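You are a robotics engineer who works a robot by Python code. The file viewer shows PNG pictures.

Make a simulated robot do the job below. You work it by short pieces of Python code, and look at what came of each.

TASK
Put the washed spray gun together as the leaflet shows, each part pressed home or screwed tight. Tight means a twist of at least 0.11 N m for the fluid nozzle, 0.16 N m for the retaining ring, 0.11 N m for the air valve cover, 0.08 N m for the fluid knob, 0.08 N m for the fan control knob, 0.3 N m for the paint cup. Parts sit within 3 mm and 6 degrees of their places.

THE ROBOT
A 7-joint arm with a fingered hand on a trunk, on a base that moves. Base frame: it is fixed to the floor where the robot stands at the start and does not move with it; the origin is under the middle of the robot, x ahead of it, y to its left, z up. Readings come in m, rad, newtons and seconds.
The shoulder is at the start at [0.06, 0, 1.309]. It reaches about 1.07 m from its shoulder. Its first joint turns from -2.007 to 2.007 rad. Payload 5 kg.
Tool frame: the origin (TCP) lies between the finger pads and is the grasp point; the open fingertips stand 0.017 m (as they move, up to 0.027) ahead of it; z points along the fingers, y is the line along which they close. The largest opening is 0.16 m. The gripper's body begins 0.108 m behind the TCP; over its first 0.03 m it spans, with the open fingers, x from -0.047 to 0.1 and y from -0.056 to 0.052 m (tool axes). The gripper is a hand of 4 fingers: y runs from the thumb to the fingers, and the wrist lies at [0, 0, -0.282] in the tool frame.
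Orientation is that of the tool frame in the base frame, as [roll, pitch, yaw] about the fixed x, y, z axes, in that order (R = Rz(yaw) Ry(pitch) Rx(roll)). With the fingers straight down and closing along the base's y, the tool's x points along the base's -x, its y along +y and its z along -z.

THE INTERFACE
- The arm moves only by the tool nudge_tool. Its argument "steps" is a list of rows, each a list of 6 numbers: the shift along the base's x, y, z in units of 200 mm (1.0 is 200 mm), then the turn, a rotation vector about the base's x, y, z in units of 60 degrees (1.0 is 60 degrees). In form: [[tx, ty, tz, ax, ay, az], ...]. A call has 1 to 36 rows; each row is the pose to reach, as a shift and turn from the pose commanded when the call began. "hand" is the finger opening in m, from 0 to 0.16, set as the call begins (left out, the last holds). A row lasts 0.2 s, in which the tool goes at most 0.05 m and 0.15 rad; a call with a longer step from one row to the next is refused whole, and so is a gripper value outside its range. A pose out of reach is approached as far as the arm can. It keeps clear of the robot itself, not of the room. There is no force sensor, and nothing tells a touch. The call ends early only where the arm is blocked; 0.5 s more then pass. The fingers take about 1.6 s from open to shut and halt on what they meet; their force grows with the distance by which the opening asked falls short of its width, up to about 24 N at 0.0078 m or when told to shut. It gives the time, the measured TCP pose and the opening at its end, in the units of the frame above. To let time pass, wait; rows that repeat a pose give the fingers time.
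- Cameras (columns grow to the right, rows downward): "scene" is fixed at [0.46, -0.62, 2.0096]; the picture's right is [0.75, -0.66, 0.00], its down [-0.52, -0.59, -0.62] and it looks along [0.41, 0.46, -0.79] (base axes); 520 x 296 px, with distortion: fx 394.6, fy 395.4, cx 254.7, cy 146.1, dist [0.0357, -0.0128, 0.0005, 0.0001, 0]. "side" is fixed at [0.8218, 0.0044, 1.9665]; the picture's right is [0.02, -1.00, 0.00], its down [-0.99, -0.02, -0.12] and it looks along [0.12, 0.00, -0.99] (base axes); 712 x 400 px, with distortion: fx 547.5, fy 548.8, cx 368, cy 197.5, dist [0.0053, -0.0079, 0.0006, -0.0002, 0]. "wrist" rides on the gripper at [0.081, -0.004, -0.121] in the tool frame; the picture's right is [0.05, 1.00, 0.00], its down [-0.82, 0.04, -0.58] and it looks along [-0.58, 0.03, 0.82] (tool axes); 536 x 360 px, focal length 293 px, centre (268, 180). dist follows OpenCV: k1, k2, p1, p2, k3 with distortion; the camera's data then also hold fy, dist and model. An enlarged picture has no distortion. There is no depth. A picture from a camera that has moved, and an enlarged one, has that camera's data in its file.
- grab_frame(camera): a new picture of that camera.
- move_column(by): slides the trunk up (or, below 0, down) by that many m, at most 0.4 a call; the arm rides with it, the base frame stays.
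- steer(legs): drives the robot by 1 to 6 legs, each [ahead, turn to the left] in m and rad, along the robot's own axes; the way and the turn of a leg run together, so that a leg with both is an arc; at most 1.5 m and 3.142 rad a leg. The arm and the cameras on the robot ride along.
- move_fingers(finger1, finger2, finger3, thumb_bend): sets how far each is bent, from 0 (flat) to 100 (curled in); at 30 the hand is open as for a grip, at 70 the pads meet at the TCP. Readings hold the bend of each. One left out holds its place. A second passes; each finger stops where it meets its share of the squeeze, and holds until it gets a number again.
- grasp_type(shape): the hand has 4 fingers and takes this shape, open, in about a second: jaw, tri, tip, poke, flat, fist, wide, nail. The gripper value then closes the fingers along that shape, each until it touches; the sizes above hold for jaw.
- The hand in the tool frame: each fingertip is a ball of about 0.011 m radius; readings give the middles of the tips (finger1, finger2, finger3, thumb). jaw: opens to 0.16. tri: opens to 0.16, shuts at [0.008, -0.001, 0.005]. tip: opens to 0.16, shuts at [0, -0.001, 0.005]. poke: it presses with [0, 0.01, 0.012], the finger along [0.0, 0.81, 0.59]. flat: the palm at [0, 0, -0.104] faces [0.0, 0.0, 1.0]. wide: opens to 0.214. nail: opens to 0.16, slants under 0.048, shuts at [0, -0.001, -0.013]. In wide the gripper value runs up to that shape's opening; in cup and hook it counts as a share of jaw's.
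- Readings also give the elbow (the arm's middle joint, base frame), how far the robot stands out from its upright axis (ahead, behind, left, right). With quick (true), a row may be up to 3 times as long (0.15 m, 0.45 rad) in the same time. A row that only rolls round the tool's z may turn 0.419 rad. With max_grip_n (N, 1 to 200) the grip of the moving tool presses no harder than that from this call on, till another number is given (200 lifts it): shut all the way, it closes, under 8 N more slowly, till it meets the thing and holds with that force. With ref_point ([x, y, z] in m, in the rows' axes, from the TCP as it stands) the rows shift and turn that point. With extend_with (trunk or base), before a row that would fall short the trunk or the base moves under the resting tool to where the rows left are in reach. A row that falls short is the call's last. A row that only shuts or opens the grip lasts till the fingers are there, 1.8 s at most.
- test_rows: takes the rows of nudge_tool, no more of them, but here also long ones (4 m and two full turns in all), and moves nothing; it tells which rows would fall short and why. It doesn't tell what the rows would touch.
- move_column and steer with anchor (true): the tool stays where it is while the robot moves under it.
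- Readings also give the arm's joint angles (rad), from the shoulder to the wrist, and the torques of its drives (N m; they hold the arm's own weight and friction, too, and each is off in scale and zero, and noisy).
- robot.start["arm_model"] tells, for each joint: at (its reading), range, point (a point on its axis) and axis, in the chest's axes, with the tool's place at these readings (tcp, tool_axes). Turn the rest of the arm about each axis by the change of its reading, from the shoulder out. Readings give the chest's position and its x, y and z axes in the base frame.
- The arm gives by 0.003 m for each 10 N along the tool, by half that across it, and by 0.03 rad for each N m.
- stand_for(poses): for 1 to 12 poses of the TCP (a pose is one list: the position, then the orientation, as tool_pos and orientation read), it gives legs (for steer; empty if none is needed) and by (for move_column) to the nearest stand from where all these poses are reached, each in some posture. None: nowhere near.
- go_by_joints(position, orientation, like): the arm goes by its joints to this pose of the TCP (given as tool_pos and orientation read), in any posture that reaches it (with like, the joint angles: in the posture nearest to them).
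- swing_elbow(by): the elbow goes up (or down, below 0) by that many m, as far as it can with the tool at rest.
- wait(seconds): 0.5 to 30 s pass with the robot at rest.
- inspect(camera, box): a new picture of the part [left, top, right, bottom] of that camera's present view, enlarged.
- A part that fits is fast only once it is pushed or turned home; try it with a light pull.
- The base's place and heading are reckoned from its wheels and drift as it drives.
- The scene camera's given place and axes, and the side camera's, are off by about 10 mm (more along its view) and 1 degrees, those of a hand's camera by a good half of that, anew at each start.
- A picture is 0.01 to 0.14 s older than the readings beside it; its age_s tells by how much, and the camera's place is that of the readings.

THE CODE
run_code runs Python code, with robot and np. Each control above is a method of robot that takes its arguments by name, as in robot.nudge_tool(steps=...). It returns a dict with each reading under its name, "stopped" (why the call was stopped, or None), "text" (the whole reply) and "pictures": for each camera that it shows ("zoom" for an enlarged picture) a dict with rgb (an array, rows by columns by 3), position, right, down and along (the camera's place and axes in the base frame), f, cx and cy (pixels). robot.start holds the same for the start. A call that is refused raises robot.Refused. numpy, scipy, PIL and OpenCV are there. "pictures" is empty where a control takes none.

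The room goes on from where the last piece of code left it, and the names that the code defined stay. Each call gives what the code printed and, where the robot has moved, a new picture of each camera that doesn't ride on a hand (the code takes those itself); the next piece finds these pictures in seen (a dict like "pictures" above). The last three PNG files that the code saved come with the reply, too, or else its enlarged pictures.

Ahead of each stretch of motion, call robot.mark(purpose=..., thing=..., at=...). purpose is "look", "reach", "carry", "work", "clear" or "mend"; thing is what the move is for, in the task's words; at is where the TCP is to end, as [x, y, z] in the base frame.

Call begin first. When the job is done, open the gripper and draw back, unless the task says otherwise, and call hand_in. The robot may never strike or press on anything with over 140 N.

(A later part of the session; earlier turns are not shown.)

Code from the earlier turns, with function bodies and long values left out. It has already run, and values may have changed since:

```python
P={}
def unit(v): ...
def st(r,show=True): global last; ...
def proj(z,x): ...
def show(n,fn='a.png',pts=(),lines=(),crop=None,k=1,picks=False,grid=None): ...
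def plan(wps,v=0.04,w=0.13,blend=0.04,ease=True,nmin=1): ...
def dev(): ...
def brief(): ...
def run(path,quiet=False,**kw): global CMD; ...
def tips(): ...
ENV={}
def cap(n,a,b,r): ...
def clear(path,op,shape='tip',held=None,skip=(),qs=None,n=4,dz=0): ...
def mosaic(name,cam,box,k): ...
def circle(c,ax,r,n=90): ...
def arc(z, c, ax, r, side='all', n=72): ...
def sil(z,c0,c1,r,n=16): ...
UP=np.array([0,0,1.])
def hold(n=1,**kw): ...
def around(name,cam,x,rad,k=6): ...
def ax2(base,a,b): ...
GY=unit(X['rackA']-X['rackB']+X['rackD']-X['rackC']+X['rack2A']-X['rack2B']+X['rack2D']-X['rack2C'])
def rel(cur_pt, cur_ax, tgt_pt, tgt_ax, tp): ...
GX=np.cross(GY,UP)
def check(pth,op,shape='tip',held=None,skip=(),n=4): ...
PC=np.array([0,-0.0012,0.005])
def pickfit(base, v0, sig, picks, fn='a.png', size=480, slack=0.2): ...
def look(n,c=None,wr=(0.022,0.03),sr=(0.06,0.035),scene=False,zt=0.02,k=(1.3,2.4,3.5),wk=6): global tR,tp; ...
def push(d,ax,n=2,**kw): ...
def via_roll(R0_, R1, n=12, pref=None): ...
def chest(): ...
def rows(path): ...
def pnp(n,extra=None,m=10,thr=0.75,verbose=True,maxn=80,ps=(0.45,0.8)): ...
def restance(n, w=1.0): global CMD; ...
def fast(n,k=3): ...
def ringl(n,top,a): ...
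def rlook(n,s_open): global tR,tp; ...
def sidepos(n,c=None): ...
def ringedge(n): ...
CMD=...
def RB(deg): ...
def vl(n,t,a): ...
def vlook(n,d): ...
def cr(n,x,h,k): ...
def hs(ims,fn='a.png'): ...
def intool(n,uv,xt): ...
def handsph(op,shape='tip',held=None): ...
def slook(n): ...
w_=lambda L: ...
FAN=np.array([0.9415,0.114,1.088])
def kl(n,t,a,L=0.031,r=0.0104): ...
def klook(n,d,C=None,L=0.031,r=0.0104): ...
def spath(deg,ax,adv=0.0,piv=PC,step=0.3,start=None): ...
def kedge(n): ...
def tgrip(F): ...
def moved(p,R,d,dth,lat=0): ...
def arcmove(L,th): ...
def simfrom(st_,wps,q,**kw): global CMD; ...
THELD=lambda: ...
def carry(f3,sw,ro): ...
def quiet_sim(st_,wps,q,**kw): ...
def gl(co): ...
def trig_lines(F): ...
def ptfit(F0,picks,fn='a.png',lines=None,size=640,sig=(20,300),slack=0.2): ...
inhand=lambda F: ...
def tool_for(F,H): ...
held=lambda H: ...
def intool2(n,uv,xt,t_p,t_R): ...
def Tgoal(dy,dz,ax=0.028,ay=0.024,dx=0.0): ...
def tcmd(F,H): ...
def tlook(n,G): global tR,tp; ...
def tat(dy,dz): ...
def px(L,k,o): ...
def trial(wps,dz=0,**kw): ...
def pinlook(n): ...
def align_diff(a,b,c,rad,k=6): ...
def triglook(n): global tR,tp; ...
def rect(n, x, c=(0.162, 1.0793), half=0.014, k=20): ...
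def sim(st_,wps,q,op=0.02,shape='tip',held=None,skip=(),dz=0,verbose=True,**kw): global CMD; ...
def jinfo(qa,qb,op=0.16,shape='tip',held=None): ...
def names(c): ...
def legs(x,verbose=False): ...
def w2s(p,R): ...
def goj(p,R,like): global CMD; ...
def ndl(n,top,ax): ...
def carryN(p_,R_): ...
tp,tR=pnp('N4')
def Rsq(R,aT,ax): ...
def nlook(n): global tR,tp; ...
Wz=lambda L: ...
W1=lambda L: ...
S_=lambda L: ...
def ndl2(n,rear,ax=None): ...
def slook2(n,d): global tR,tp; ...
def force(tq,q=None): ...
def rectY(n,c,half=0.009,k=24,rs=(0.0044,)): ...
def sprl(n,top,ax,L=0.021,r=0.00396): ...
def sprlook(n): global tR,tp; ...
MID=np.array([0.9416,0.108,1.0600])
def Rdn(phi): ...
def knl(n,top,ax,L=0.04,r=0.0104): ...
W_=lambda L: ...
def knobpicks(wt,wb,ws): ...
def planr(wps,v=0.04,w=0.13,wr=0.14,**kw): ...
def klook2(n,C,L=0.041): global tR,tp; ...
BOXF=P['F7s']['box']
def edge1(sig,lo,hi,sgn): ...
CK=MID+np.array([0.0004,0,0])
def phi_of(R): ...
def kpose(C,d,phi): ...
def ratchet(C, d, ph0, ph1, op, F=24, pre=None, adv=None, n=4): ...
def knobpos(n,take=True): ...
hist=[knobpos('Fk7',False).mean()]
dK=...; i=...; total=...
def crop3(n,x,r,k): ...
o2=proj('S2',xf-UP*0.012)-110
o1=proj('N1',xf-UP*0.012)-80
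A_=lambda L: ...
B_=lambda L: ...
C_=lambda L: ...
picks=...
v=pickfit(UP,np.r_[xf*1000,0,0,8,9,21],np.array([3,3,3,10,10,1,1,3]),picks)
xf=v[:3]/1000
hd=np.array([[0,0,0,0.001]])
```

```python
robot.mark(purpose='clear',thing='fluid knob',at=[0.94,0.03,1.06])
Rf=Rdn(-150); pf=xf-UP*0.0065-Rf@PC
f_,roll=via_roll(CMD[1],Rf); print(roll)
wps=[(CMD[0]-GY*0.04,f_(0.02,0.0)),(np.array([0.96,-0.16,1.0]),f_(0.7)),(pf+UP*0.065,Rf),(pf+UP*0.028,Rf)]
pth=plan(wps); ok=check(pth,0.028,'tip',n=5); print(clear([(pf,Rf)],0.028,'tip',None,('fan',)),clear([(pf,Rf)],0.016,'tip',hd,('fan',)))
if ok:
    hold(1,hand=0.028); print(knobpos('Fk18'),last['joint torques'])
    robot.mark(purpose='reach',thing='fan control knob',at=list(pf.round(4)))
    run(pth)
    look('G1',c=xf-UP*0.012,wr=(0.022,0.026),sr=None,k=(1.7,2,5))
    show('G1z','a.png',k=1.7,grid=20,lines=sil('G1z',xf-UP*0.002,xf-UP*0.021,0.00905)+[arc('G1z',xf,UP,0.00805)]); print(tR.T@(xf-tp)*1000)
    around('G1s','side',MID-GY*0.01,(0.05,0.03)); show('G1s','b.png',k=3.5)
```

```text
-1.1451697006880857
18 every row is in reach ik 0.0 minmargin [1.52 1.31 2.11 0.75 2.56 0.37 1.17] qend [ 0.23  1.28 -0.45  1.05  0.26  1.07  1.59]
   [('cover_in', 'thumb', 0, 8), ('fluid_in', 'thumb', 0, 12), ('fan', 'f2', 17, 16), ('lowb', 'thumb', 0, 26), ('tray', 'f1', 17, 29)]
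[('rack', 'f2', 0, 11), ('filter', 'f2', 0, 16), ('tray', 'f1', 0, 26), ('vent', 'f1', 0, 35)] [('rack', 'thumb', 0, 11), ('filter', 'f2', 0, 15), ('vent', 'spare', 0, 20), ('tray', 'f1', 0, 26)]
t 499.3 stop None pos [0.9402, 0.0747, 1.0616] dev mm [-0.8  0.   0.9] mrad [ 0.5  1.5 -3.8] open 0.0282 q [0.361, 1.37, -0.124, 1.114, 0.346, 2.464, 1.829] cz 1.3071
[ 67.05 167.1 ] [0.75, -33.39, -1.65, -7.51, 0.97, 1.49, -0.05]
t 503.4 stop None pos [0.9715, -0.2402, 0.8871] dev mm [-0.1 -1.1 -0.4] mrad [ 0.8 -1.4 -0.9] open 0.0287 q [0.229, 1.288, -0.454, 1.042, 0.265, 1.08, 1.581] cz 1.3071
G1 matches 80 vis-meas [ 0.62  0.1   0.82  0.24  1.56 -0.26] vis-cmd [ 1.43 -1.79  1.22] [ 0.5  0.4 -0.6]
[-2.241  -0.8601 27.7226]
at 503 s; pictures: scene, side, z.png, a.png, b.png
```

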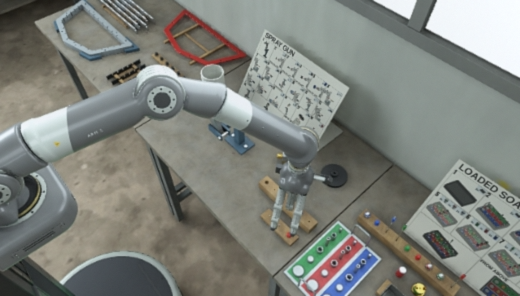

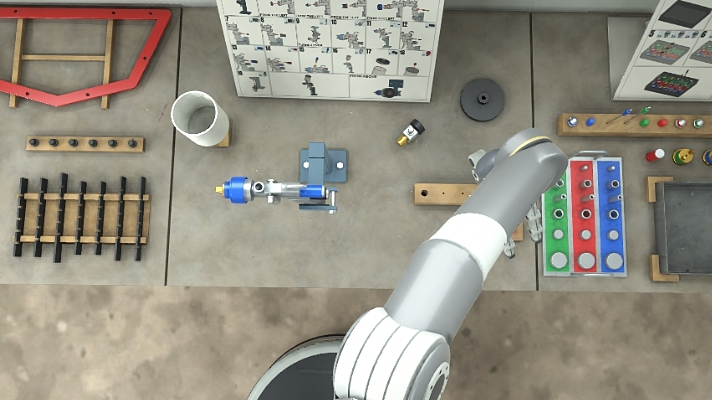

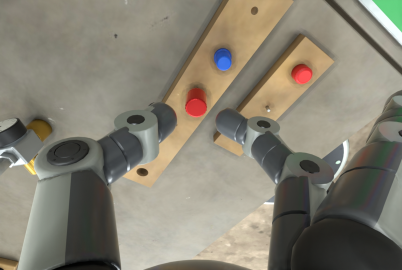

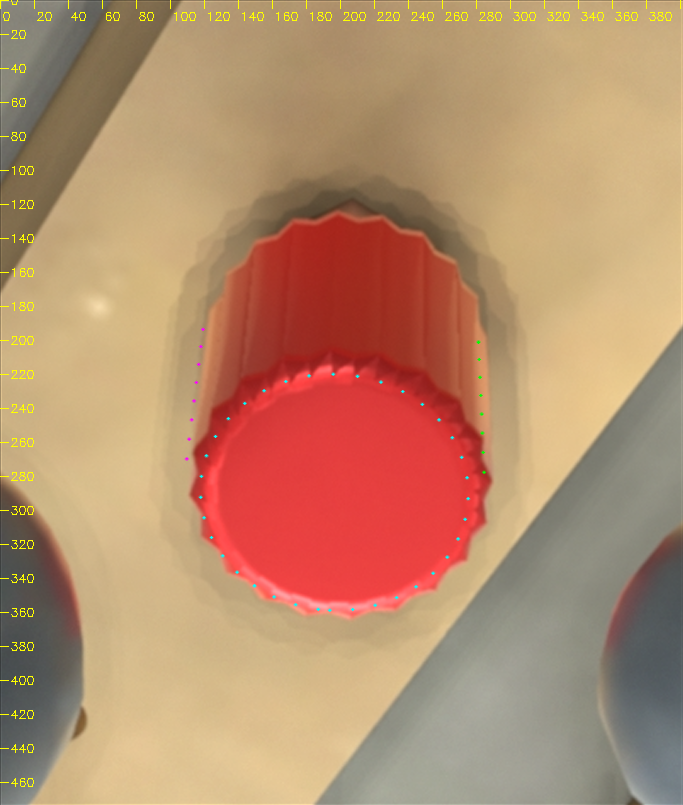

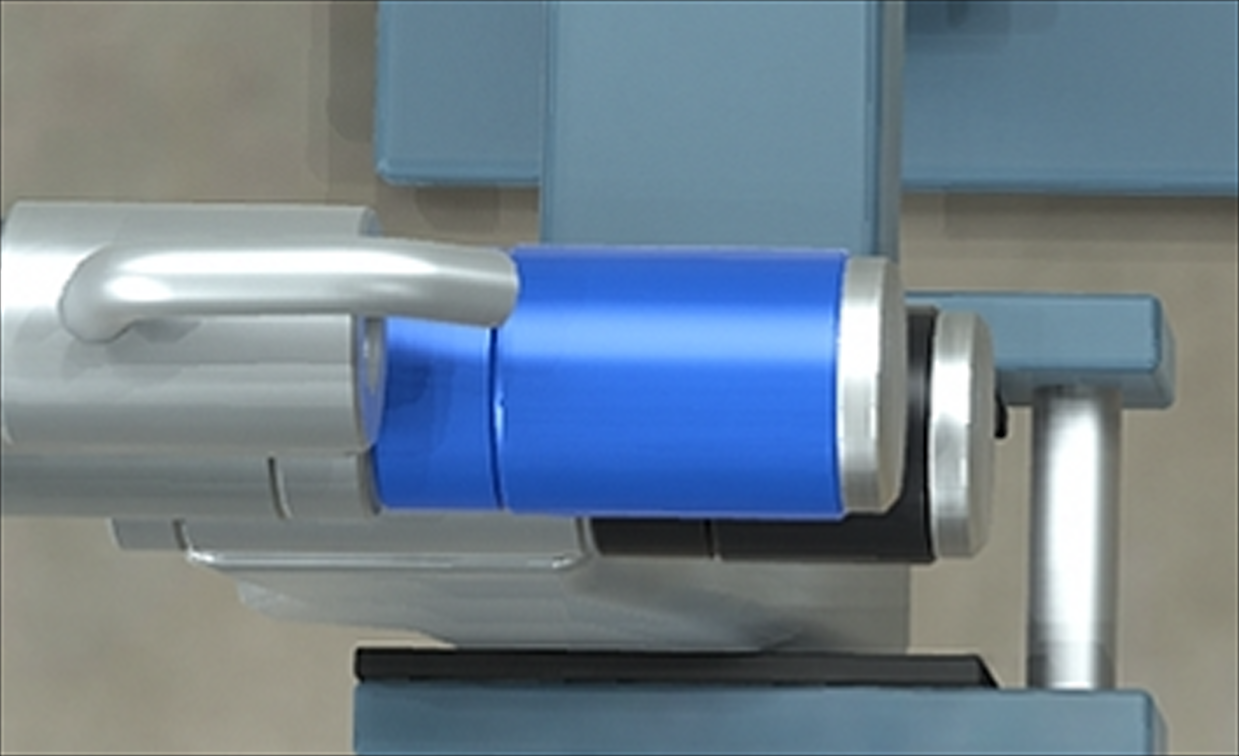

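```python
xf2=xf+Rf[:,1]*0.00035
tg=xf2-UP*0.006-Rf@PC; c_=tg-(tp-CMD[0])
run(plan([(np.r_[c_[:2],CMD[0][2]-0.008],Rf),(c_,Rf)],v=0.012,blend=0.004))
look('G2',c=xf-UP*0.01,wr=(0.024,0.024),sr=None,k=(1.4,2,5))
show('G2z','a.png',k=1.5,grid=20,lines=sil('G2z',xf2-UP*0.002,xf2-UP*0.021,0.00905)+[arc('G2z',xf2,UP,0.00805)]); print(tR.T@(xf2-tp)*1000)
```

```text
t 504.6 stop None pos [0.9705, -0.2381, 0.8589] dev mm [ 0.6 -0.6  0.1] mrad [ 0.8 -1.4 -0.9] open 0.0287 q [0.232, 1.335, -0.443, 1.023, 0.286, 1.044, 1.593] cz 1.3071
G2 matches 59 vis-meas [-0.2   0.44  0.89  0.14  0.77 -0.05] vis-cmd [ 0.8  -0.44  1.34] [ 0.2  0.7 -0.5]
[ 1.4816 -1.0663 -0.8847]
at 505 s; pictures: scene, side, z.png, a.png
```

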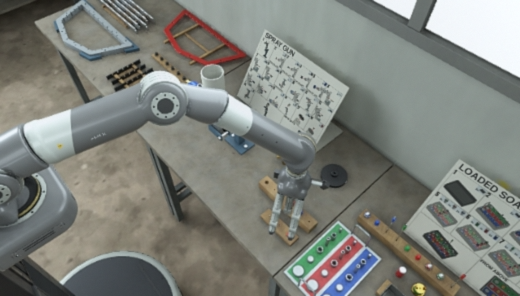

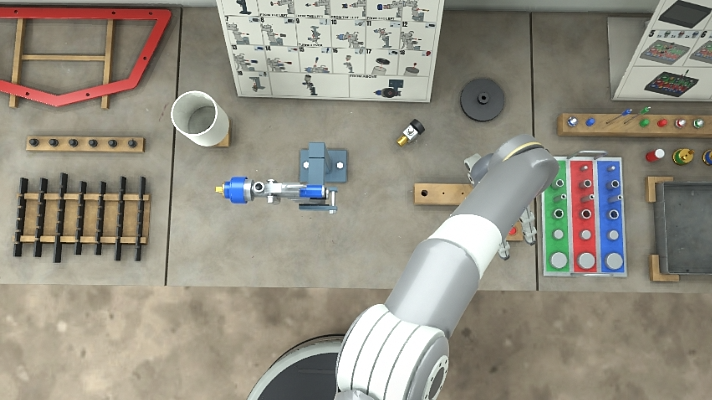

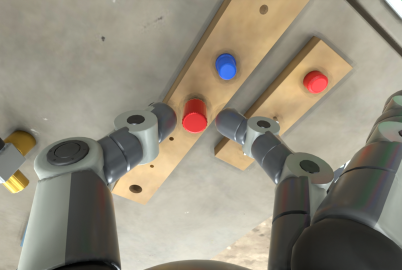

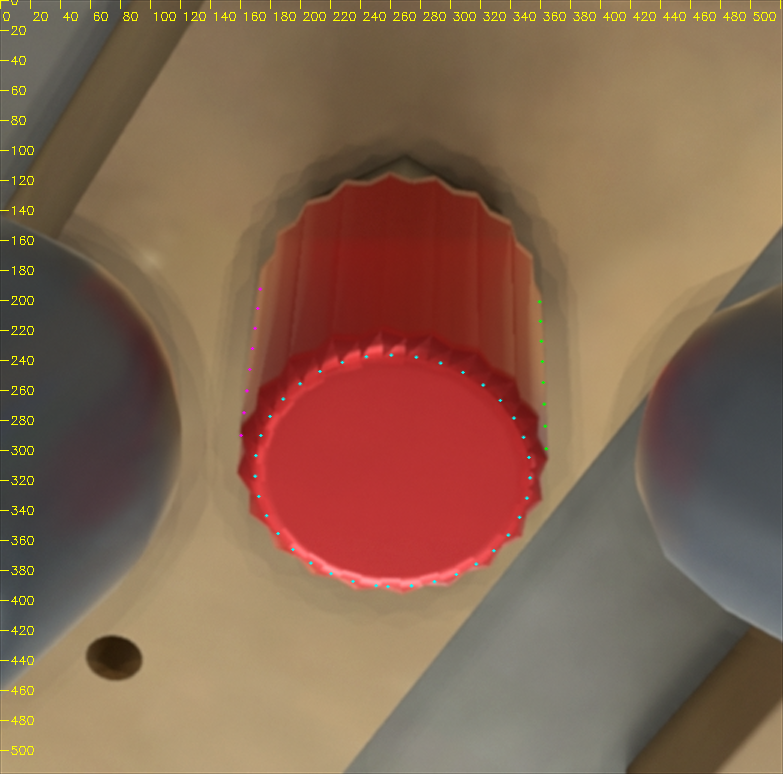

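```python
c_=CMD[0]+Rf[:,0]*0.0013-Rf[:,1]*0.0005
run([(c_,Rf)],quiet=True)
hold(1,hand=0.0,max_grip_n=24); tips()
ENV.pop('fan',None)
robot.mark(purpose='carry',thing='fan control knob',at=[0.9415,0.085,1.088])
p0=CMD[0].copy()
run([(p0+UP*d*1e-3,CMD[1]) for d in(3,10,18,27,36)]); tips()
look('G3',wr=(0.024,0.032),sr=None,zt=0.018,scene=(0.03,0.04),k=(1.4,2,5))
show('G3z','a.png',k=1.4,grid=20)
```

```text
t 506.5 stop None pos [0.9712, -0.2381, 0.8586] dev mm [ 0.2  0.3 -0.2] mrad [ 0.8 -1.4 -0.9] open 0.0156 q [0.234, 1.337, -0.443, 1.018, 0.286, 1.045, 1.593] cz 1.3071
tips [[0.0298, 0.1118, -0.0053], [0.0002, 0.0172, 0.005], [-0.0306, 0.1121, -0.0048], [-0.0005, -0.0184, 0.0034]] bend [12.0, 67.0, 12.0, 67.0] open 0.0156
t 508.0 stop None pos [0.9709, -0.2388, 0.8938] dev mm [-0.1 -0.4 -1. ] mrad [ 0.8 -1.4 -0.9] open 0.0156 q [0.222, 1.267, -0.457, 1.068, 0.269, 1.075, 1.578] cz 1.3071
tips [[0.0307, 0.0959, 0.0039], [0.0002, 0.0172, 0.005], [-0.03, 0.0984, 0.0039], [-0.0005, -0.0184, 0.0034]] bend [26.0, 67.0, 24.0, 67.0] open 0.0156
G3 matches 80 vis-meas [ 0.09  0.52  0.62 -0.4   0.24 -0.29] vis-cmd [-0.07 -0.31  0.15] [-0.3 -0.5 -1.2]
at 508 s; pictures: scene, side, z.png, c.png, a.png
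```

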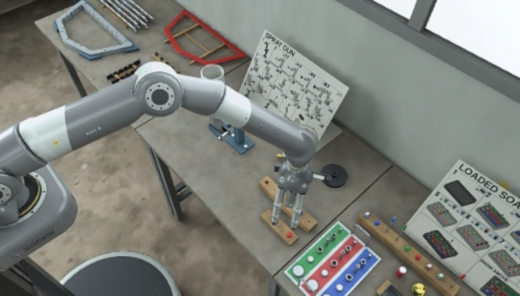

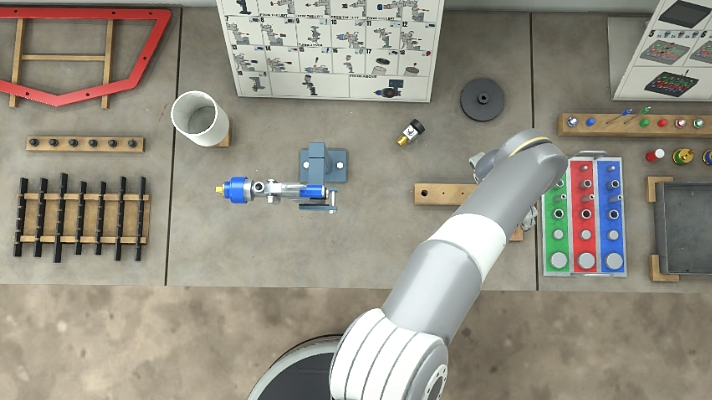

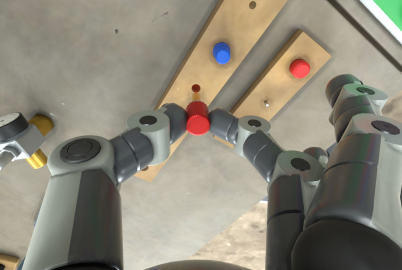

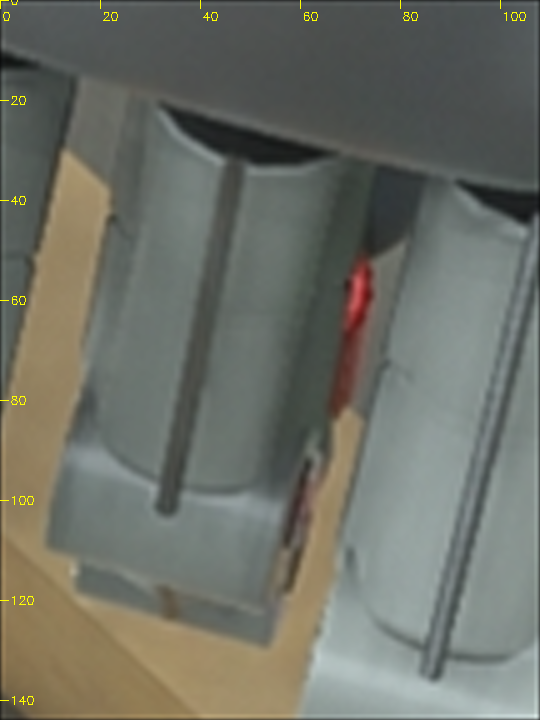

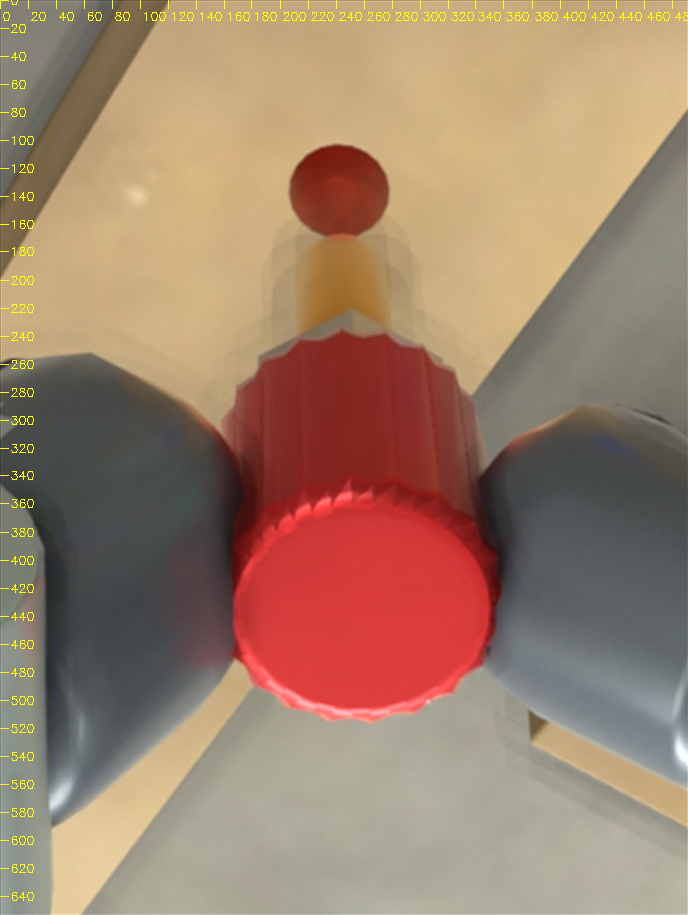

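```python
kT=intool('G3z',(261,433),0.0002); kfT=intool('G3z',(244.5,196),0.0002); kaT=unit(kfT-kT); Lf=np.linalg.norm(kfT-kT); print(kT*1000,kfT*1000,kaT,Lf)
hf=np.array([np.r_[kT+kaT*z,r] for z,r in((0.009,0.009),(0.014,0.009),(0.03,0.004),(Lf-0.003,0.004))])
RF1=Rsq(RB(-148),kaT,GY); preF=FAN-GY*0.009-RF1@kfT
g_,roll=via_roll(CMD[1],RF1); print(roll)
wps=[(CMD[0]+np.array([-0.002,0.01,0.04]),g_(0.03)),(np.array([0.955,-0.11,1.03]),g_(0.55)),(preF-GY*0.045+UP*0.002,g_(0.99)),(preF,RF1)]
pth=plan(wps)
def fanl(n,e,a): return sil(n,e+a*0.002,e+a*0.021,0.00905,n=14)+sil(n,e+a*0.026,e+a*Lf,0.0036,n=14)+[arc(n,e,a,0.00805),arc(n,e+a*Lf,a,0.003,'near')]
def flook(n):
    global tp,tR
    fast(n); tp,tR=pnp(n); e_w=tp+tR@kT; a_=tR@kaT; f_w=e_w+a_*Lf
    around(n+'z','wrist',(e_w+FAN)/2,(0.02,0.036)); around(n+'s','side',(e_w+FAN)/2+GY*0.003,(np.linalg.norm(FAN-e_w)/2+0.012,0.016))
    Ls=lambda m:fanl(m,e_w,a_)+[circle(FAN,GY,0.0041,50)]
    hs([show(n+'z',None,k=1.3,grid=50,lines=Ls(n+'z')),show(n+'s',None,k=4.2,grid=20,lines=Ls(n+'s'))],'a.png')
    import os; os.remove('z.png'); print('front-C',(np.array([GX,GY,UP])@(f_w-FAN)*1000).round(2),'axis',(np.array([GX,GY,UP])@a_*1000).round(1)); tips()
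if check(pth,0.016,'tip',hf,n=5):
    run(pth); flook('G4')
```

```text
[ 0.2     1.5727 -1.0465] [ 0.2    -0.7067 46.2526] [ 0.     -0.0481  0.9988] 0.047353986280069954
-0.08195686567016607
15 every row is in reach ik 0.0 minmargin [1.39 1.33 2.11 0.81 2.61 0.47 1.44] qend [0.52 1.34 0.13 1.06 0.2  2.31 0.86]
   [('fanb', 'held', 14, 5), ('fluid_in', 'f2', 14, 12), ('barrel', 'held', 14, 14), ('hook', 'held', 14, 16), ('cover_in', 'f2', 14, 32)]
t 511.3 stop None pos [0.9431, 0.0558, 1.0897] dev mm [0.4 0.3 0.7] mrad [-0.6  2.7 -3.9] open 0.0156 q [0.517, 1.337, 0.131, 1.066, 0.204, 2.311, 0.867] cz 1.3071
G4 matches 0 vis-meas [0. 0. 0. 0. 0. 0.] vis-cmd [ 0.72  0.1  -0.25] [-0.5  0.9 -3.5]
front-C [ 0.89 -8.9  -0.27] axis [   3.5 1000.    -0.5]
tips [[0.0307, 0.0959, 0.0039], [0.0002, 0.0172, 0.005], [-0.03, 0.0984, 0.0039], [-0.0005, -0.0184, 0.0034]] bend [26.0, 67.0, 24.0, 67.0] open 0.0156
at 511 s; pictures: scene, side, a.png
```

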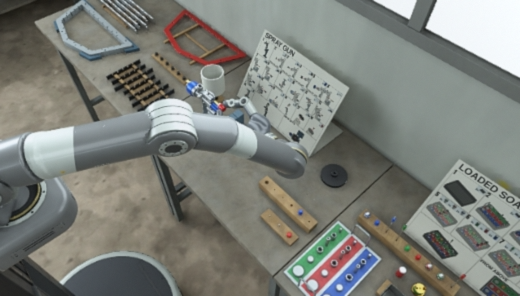

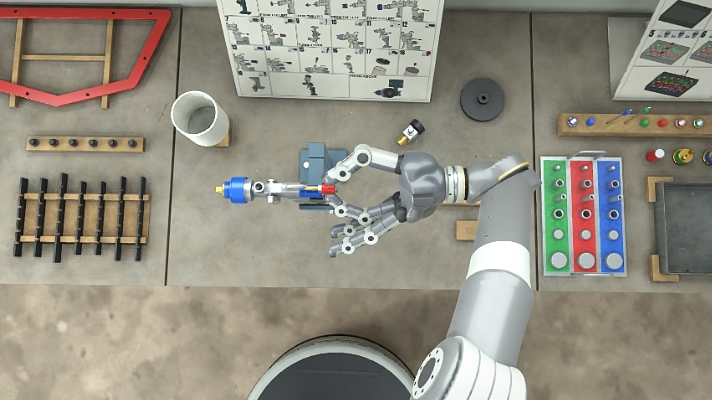

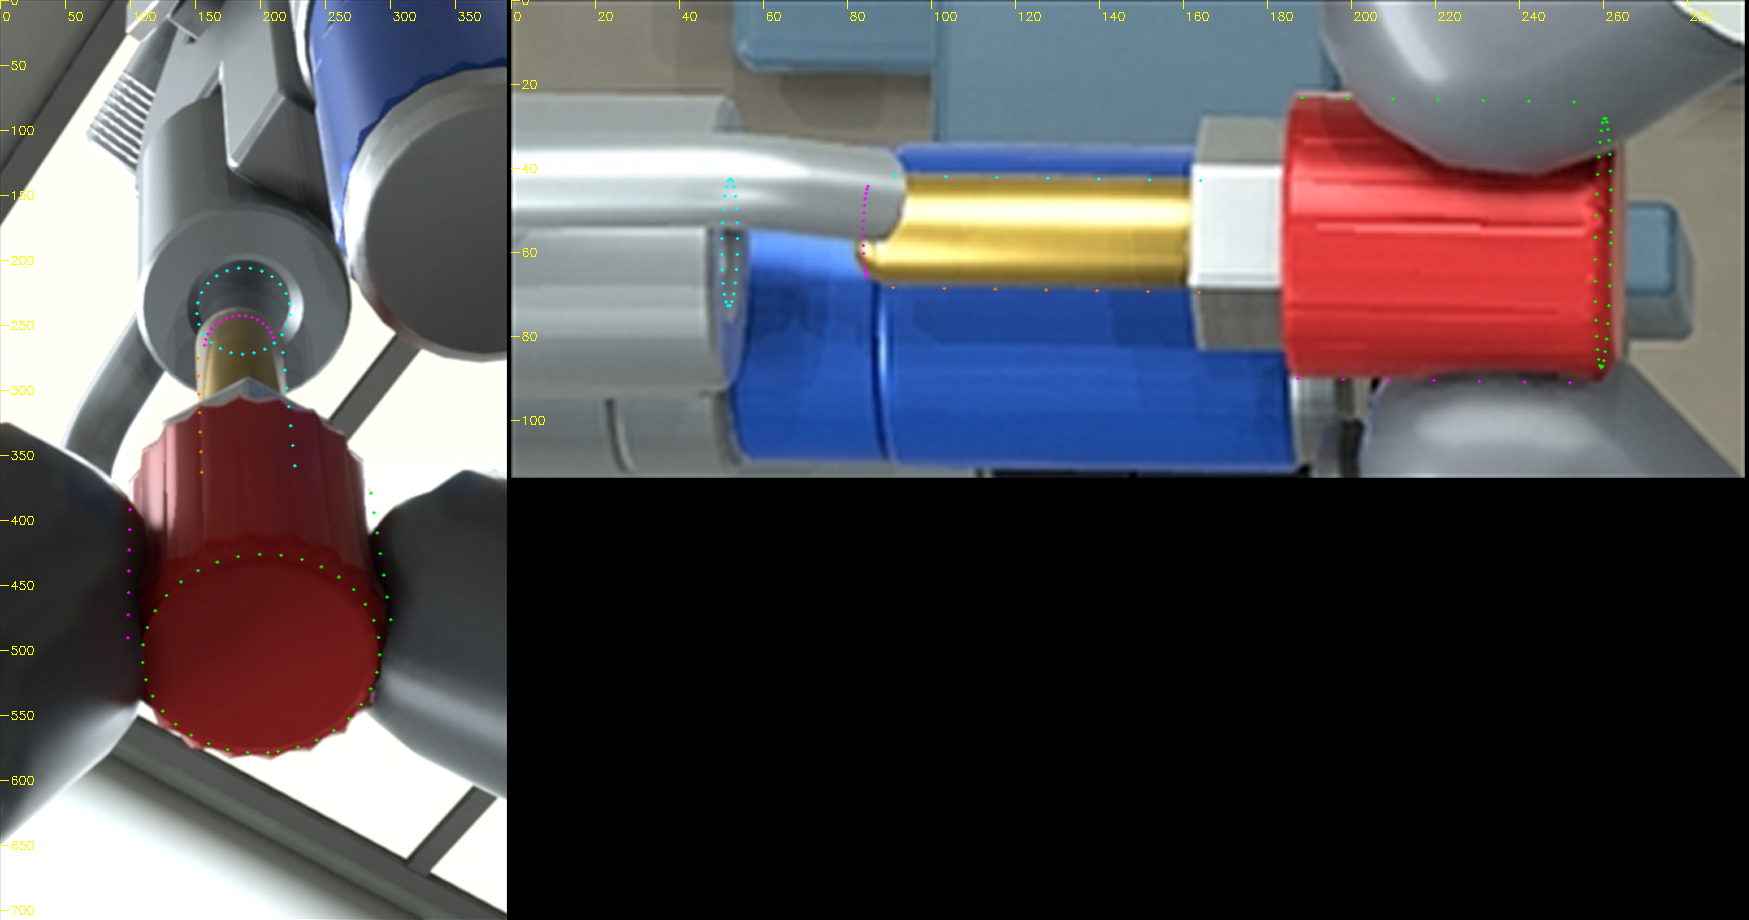

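```python
S_=lambda L:[(u-511,v) for u,v in L]
picks={'G4z':(1.3,[(('a',0,9.3),[(137,305),(351,305),(243,211),(168,237),(320,237)]),(lambda v:('a',0,v[5]),[(189,312),(303,312),(245,260)])]),
       'G4s':(4.2,[(('s',0,-12,9.3),S_([(600,95),(700,97),(600,390),(700,391)])),(('a',0,9.3,'near'),S_([(707,280)]))])}
vp=pickfit(GY,np.r_[FAN*1000,0,0,5],np.array([2,2,2,1,1,1]),picks,fn='b.png',slack=0.4)
picks={'G4z':(1.3,[(lambda v:('s',2,20,v[5]),[(196,360),(284,360),(197,392),(286,390)]),(lambda v:('a',1.2,v[5],'near'),[(238,309),(208,322),(268,322)]),(lambda v:('a',v[6],8.05),[(142,655),(381,660),(262,556),(260,752)])]),
       'G4s':(4.2,[(lambda v:('s',2,20,v[5]),S_([(920,175),(920,284),(1170,177),(1170,287)])),(('p',0),S_([(853,232)])),(lambda v:('s',v[6]-19,v[6]-2,9.05),S_([(1305,93),(1305,377),(1590,380)])),(lambda v:('a',v[6]-20.9,9.0,'near'),S_([(1283,240)]))])}
vk=pickfit(GY,np.r_[(tp+tR@kfT)*1000,0,0,3.5,48],np.array([2,2,2,50,50,1,2]),picks,slack=0.4)
print((vk[:3]-vp[:3]),vk[3:5])
```

```text
fit [ 941.48  113.86 1087.81   -0.     -0.03    4.93] sd [0.19 0.44 0.22 1.   1.   0.07] slack [ 0.    0.02 -0.39  0.05] 
 res [-1.6 -0.3  0.6 -2.5 -0.9  0.1 -1.5  1.4  0.8  0.6 -0.7 -0.7 -0.3]
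fit [ 942.5   106.21 1087.86    1.32    7.38    3.62   49.1 ] sd [0.19 0.38 0.22 2.2  2.79 0.04 0.24] slack [ 0.01 -0.02  0.19 -0.07] 
 res [ 0.1 -0.9  0.3  0.1 -0.5  0.2  1.  -0.4 -0.5  1.2  2.1  0.4 -0.4 -0.  -0.6 -0.3  0.8 -0.4  0.3  0.   0.4]
[ 1.0252 -7.6446  0.0525] [1.3235 7.3809]
at 511 s; pictures: b.png, a.png
```

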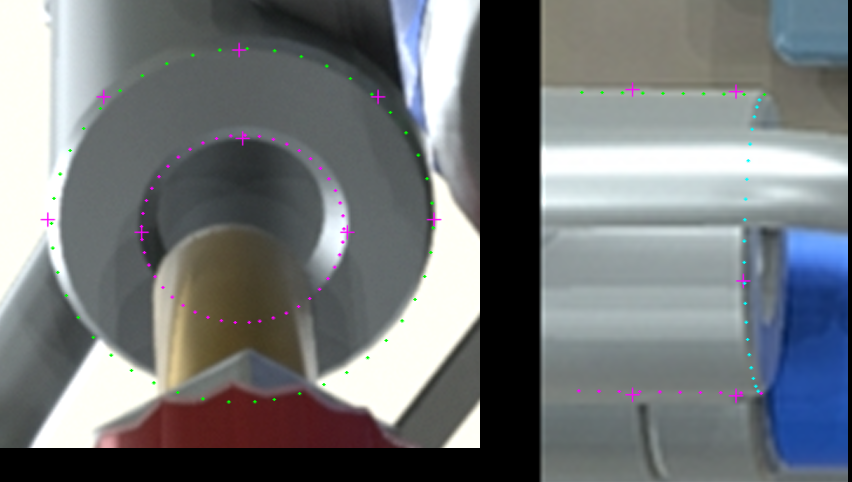

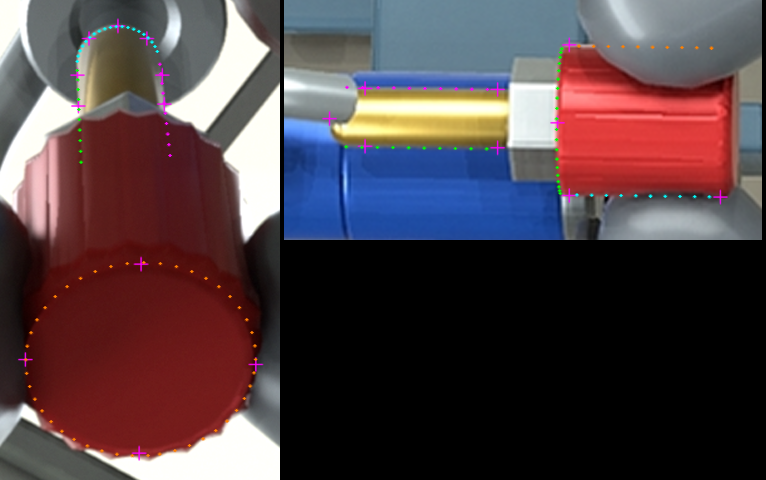

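```python
robot.mark(purpose='work',thing='fan control knob',at=[0.9415,0.086,1.088])
ftip=vk[:3]/1000; fa=ax2(GY,vk[3],vk[4]); Lf=vk[6]/1000; kfT=tR.T@(ftip-tp); kaT=tR.T@fa; kT=kfT-kaT*Lf
FANv=vp[:3]/1000
c_,R_=rel(ftip,fa,FANv-GY*0.004,GY,tp); t1=np.array(last['joint torques'])
run([(c_+GY*d*1e-3,R_) for d in(0,3,6,10,14,18,21,23.5)])
flook('G5'); print(force(np.array(last['joint torques'])-t1))
```

```text
t 513.4 stop None pos [0.9428, 0.0818, 1.0899] dev mm [ 1.1 -0.8  0.6] mrad [ 5.2  3.7 -5.7] open 0.0156 q [0.48, 1.304, 0.119, 1.14, 0.272, 2.25, 0.874] cz 1.3071
G5 matches 0 vis-meas [0. 0. 0. 0. 0. 0.] vis-cmd [ 0.58 -1.44 -0.33] [ 5.1  2.3 -4.3]
front-C [-0.15 17.83 -0.  ] axis [   0.8 1000.     5.6]
tips [[0.0307, 0.0959, 0.0039], [0.0002, 0.0172, 0.005], [-0.03, 0.0984, 0.0039], [-0.0005, -0.0184, 0.0034]] bend [26.0, 67.0, 24.0, 67.0] open 0.0156
(array([-1.7, -1.2,  0.1]), array([ 0.17,  0.11,  0.18,  0.17,  0.23, -0.03, -0.03]))
at 513 s; pictures: scene, side, a.png
```

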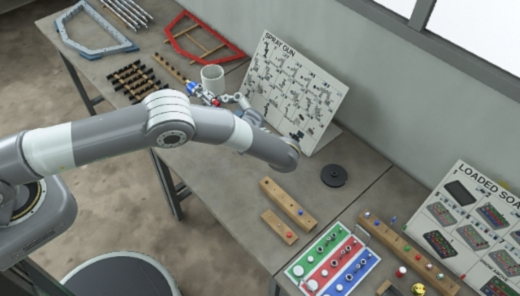

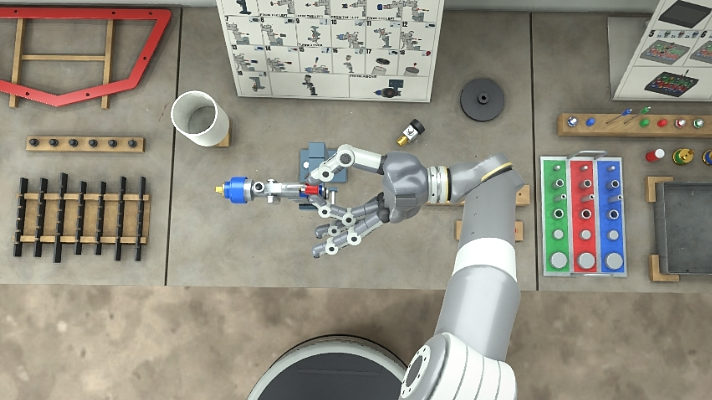

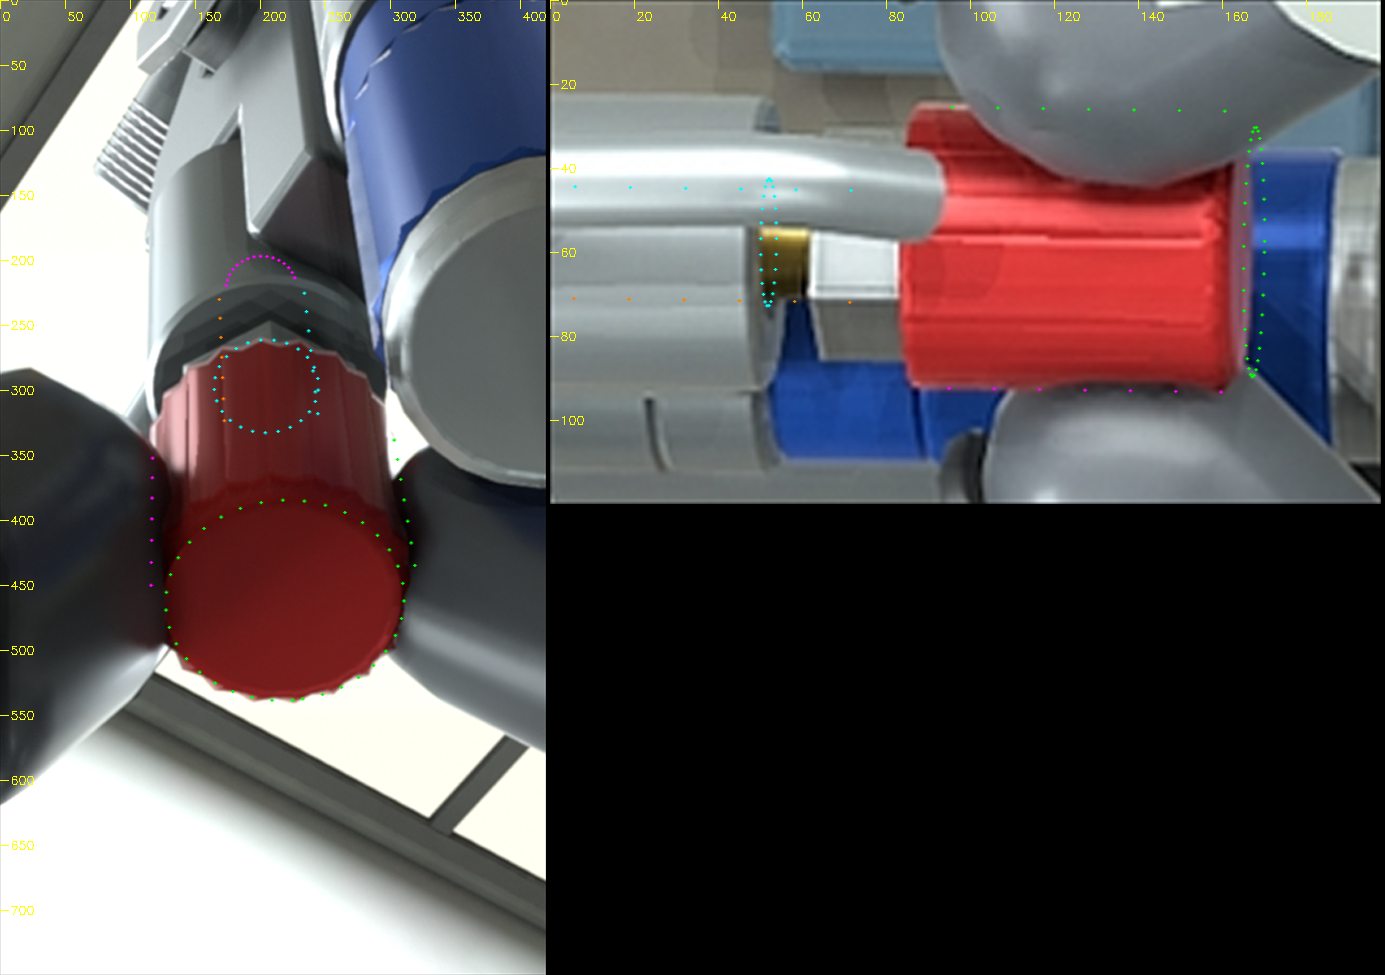

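```python
BOXG=P['G5s']['box']
def fanpos(n,take=True):
    if take: mosaic(n,'side',BOXG,6)
    im=P[n]['rgb'].astype(float); s=(im[60:82,:,0]-im[60:82,:,1]).mean(0)
    return round(edge1(s,60,100,1),2)
print(fanpos('G5s',False))
push(2.2,GY,n=2,quiet=True); print(fanpos('G6s'),force(np.array(last['joint torques'])-t1))
pth=spath(62,GY,adv=0.3,piv=kT,step=0.28); print(clear(pth,0.016,'tip',hd))
run(pth,quick=True); print(fanpos('G7s'),force(np.array(last['joint torques'])-t1),last['joint torques']); tips()
hs([show('G6s',None,k=4,grid=20),show('G7s',None,k=4,grid=20)],'a.png'); print('axis in cmd frame',(CMD[0]+CMD[1]@kT-FAN)*1000)
```

```text
83.22
83.23 (array([-3.9,  3.2, -0.2]), array([ 0.17,  0.1 ,  0.17,  0.17,  0.23, -0.03, -0.01]))
[('fluid_in', 'thumb', 3, 3), ('hook', 'f2', 3, 7), ('barrel', 'thumb', 3, 9), ('fanb', 'f2', 3, 12)]
t 515.0 stop None pos [0.944, 0.0839, 1.088] dev mm [ 1.7 -1.2  0.3] mrad [ 0.7 -5.8 -5.3] open 0.0157 q [0.356, 1.347, -0.096, 1.098, 0.279, 2.524, 1.717] cz 1.3099
82.51 (array([-1.2,  1.4, -4.9]), array([-0.68, -0.3 , -1.08, -0.23, -0.27,  0.32,  0.02])) [-1.59, -31.46, -1.0, -6.62, -0.02, 0.79, 0.0]
tips [[0.0307, 0.0959, 0.0039], [0.0002, 0.0172, 0.005], [-0.03, 0.0984, 0.0039], [-0.0005, -0.0184, 0.0034]] bend [26.0, 67.0, 24.0, 67.0] open 0.0157
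axis in cmd frame [ -0.5571 -27.3375   0.0571]
at 515 s; pictures: scene, side, a.png
```

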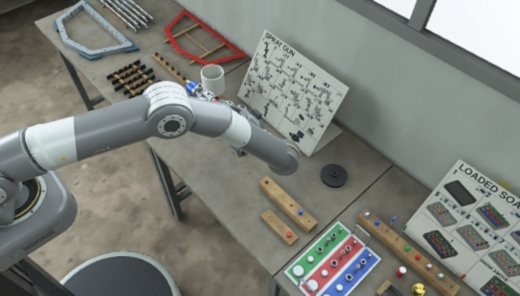

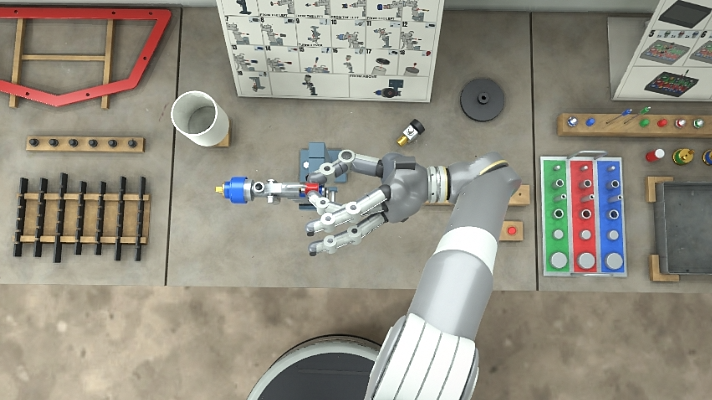

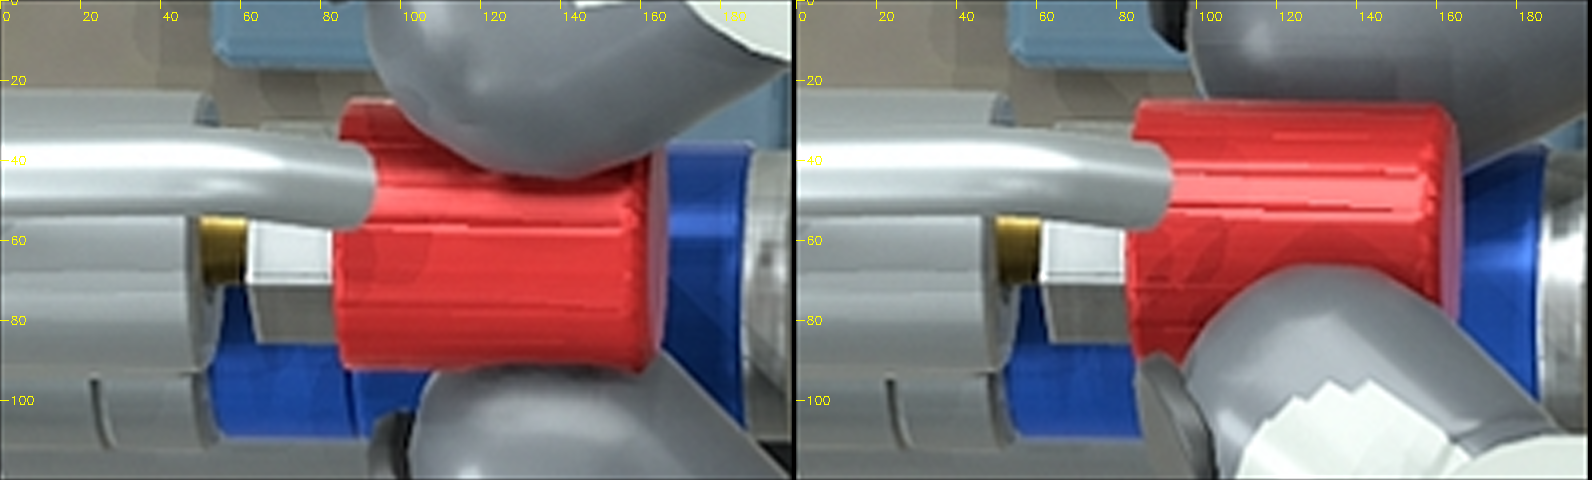

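```python
CF=FAN+np.array([-0.0003,0,0.0002]); dF=-0.0236
hist=[fanpos('G7s',False)]; total=62
pre=[(CMD[0]-GY*0.001,CMD[1]),(CMD[0]-GY*0.002,CMD[1]),(CMD[0]-GY*0.0022,CMD[1])]
def ratchet(C,d,ph0,ph1,op,F=24,pre=None,adv=None,ts=(0.3,0.65,1)):
    cur=ph1+((phi_of(CMD[1])-ph1+180)%360-180)
    run((pre or [(CMD[0],CMD[1])])+[kpose(C,d,cur+(ph0-cur)*t) for t in ts],hand=op,quiet=True,quick=bool(pre)); oa=last['opening']
    adv=abs(ph1-ph0)/360*0.001 if adv is None else adv
    run([(CMD[0],CMD[1])]+[kpose(C,d+adv*t,ph0+(ph1-ph0)*t) for t in ts],hand=0.0,max_grip_n=F,quiet=True)
    return oa
for i in range(3):
    oa=ratchet(CF,dF,-144,-211,0.024,pre=pre if i==0 else None); total+=67; dF+=0.000186
    hist.append(fanpos('Gk%d'%i)); d_,a_=dev()
    print(i,last['clock'],total,hist[-1],'adv mm',round((hist[-2]-hist[-1])/3.72,3),'tq',last['joint torques'],'op',oa,last['opening'],d_.round(1),a_.round(0))
    if hist[-2]-hist[-1]<0.35 or last['joint torques'][6]>0.1: break
around('Gkz','wrist',FAN-GY*0.02,(0.035,0.035),4)
hs([show('Gkz',None,k=1.2),show('Gk%d'%i,None,k=4,grid=20)],'a.png'); brief()
```

```text
0 519.1 129 81.9 adv mm 0.164 tq [1.56, -33.5, -3.72, -6.98, 0.55, 1.32, 0.01] op 0.0225 0.0136 [ 1.7  1.  -1.6] [ 3.  7. -2.]
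1 522.7 196 81.16 adv mm 0.199 tq [2.22, -32.56, -3.15, -7.3, 0.37, 1.34, -0.04] op 0.0245 0.0132 [ 1.1  0.5 -0.3] [-0.  7.  2.]
2 526.3 263 80.46 adv mm 0.188 tq [1.7, -31.96, -3.55, -6.61, 0.22, 0.87, 0.04] op 0.025 0.0155 [1.4 1.6 0.7] [ 0.  7. -2.]
t 526.3 stop None pos [0.9415, 0.0842, 1.0895] dev mm [1.4 1.6 0.7] mrad [ 0.4  6.8 -1.6] open 0.0155 q [0.335, 1.306, -0.143, 1.18, 0.356, 2.477, 1.738] cz 1.3089
at 526 s; pictures: scene, side, a.png
```

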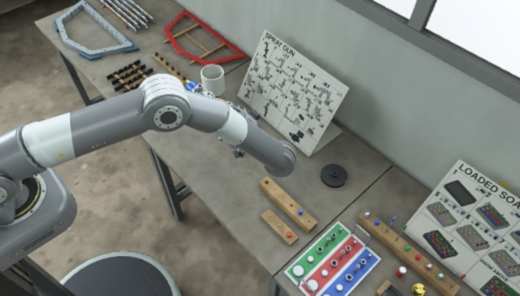

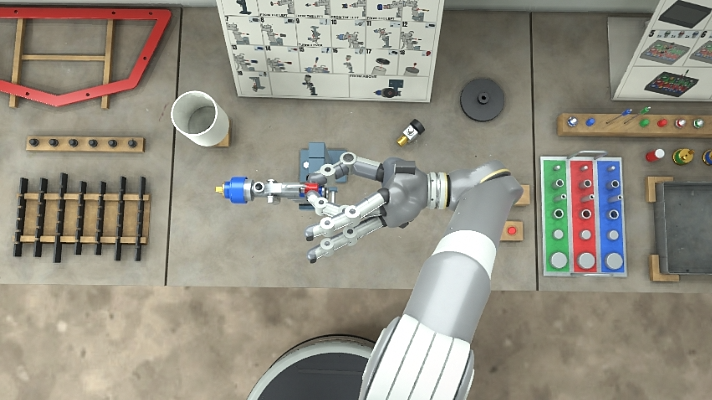

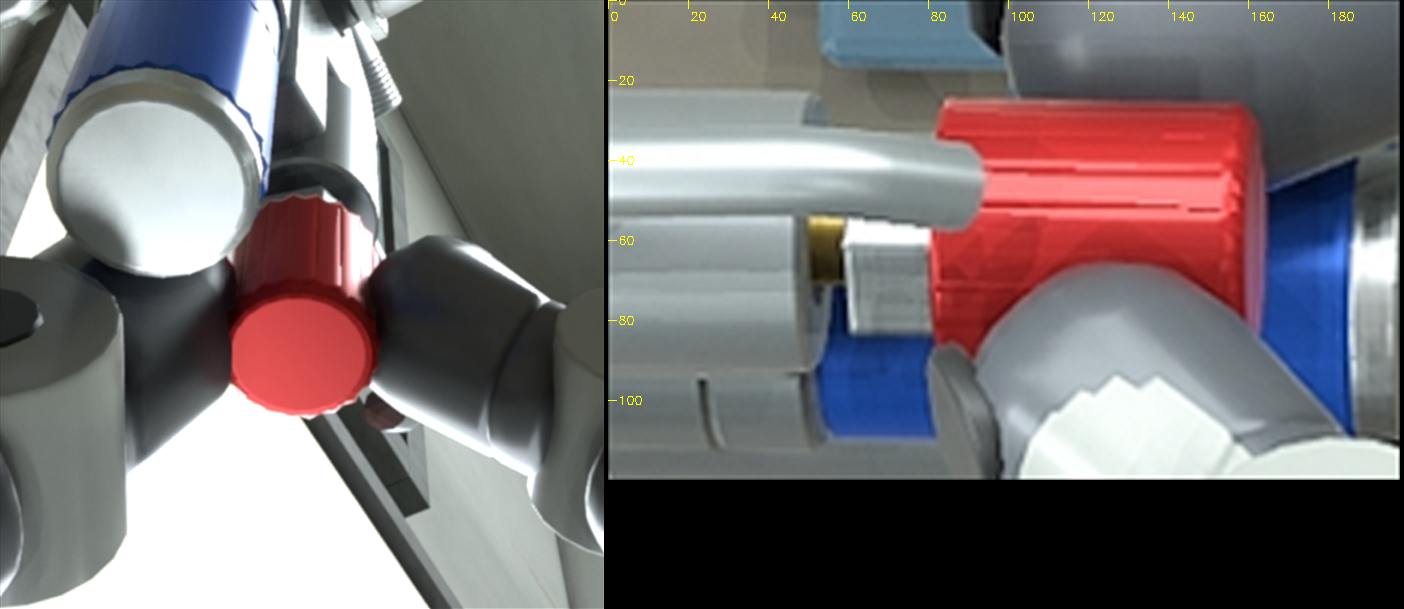

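```python
dF-=0.001
def fanpos(n,take=True):
    if take: mosaic(n,'side',BOXG,6)
    im=P[n]['rgb'].astype(float); s=(im[60:78,:,0]-im[60:78,:,1]).mean(0)
    return round(edge1(s,60,90,1),2)
hist=[fanpos('Gk2',False)]
for i in range(3,15):
    oa=ratchet(CF,dF,-144,-211,0.024); total+=67; dF+=0.000186
    hist.append(fanpos('Gk%d'%i)); d_,a_=dev()
    print(i,last['clock'],total,hist[-1],'adv mm',round((hist[-2]-hist[-1])/3.72,3),'tq',last['joint torques'],'op',oa,last['opening'],d_.round(1),a_.round(0))
    if hist[-2]-hist[-1]<0.35 or last['joint torques'][6]>0.12: break
show('Gk%d'%i,'a.png',k=5,grid=20); brief()
```

```text
3 530.3 330 79.73 adv mm 0.177 tq [1.27, -32.79, -2.62, -7.36, 0.77, 1.36, -0.01] op 0.0248 0.0157 [ 1.5  1.2 -0.5] [-2.  7. -5.]
4 533.9 397 79.1 adv mm 0.169 tq [0.88, -32.56, -2.61, -6.82, 0.17, 1.35, -0.04] op 0.0239 0.0137 [1.6 0.1 0.1] [-3.  7. -3.]
5 538.0 464 78.44 adv mm 0.177 tq [1.4, -31.71, -3.28, -6.92, 0.2, 1.01, 0.0] op 0.0255 0.0143 [0.9 0.  0.8] [ 2.  9. -1.]
6 542.2 531 77.75 adv mm 0.185 tq [2.03, -33.01, -2.95, -7.64, 0.61, 1.44, -0.02] op 0.0242 0.014 [2.2 0.8 0.6] [ 2.  8. -2.]
7 546.0 598 77.02 adv mm 0.196 tq [2.04, -33.45, -2.71, -7.75, 0.78, 1.63, -0.07] op 0.0235 0.0134 [ 1.4  0.4 -0.1] [-2.  8. -1.]
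8 550.0 665 76.37 adv mm 0.175 tq [1.25, -32.56, -2.56, -6.42, 0.18, 1.33, 0.0] op 0.0236 0.0135 [ 1.7  0.4 -0.5] [-2.  4.  0.]
9 553.8 732 75.7 adv mm 0.18 tq [1.82, -32.61, -2.65, -7.19, 0.27, 1.3, -0.04] op 0.0229 0.0144 [2.  1.1 1. ] [2. 5. 5.]
10 557.6 799 74.91 adv mm 0.212 tq [1.45, -33.35, -2.78, -6.91, 0.25, 1.38, -0.01] op 0.0242 0.0128 [ 1.3  1.  -0.2] [ 4.  6. -6.]
11 561.2 866 74.31 adv mm 0.161 tq [1.93, -31.78, -3.24, -7.08, 0.16, 0.98, 0.0] op 0.0224 0.0139 [1.4 0.4 1. ] [-0.  6. -4.]
12 565.3 933 73.59 adv mm 0.194 tq [1.39, -32.19, -2.1, -6.85, 0.14, 1.45, -0.02] op 0.0236 0.0135 [0.2 1.4 0.4] [-2.  7. -5.]
13 569.1 1000 72.86 adv mm 0.196 tq [1.53, -32.43, -2.36, -6.54, 0.0, 1.38, -0.02] op 0.0227 0.0118 [0.3 0.5 0.4] [ 2.  2. -5.]
14 572.7 1067 72.24 adv mm 0.167 tq [1.46, -32.72, -2.43, -6.35, 0.24, 1.46, -0.02] op 0.0241 0.0134 [1.  1.2 0.8] [-4.  9. -4.]
t 572.7 stop None pos [0.9411, 0.0851, 1.0896] dev mm [1.  1.2 0.8] mrad [-3.8  8.7 -4.4] open 0.0134 q [0.346, 1.297, -0.122, 1.189, 0.363, 2.443, 1.768] cz 1.3086
at 573 s; pictures: scene, side, a.png
```

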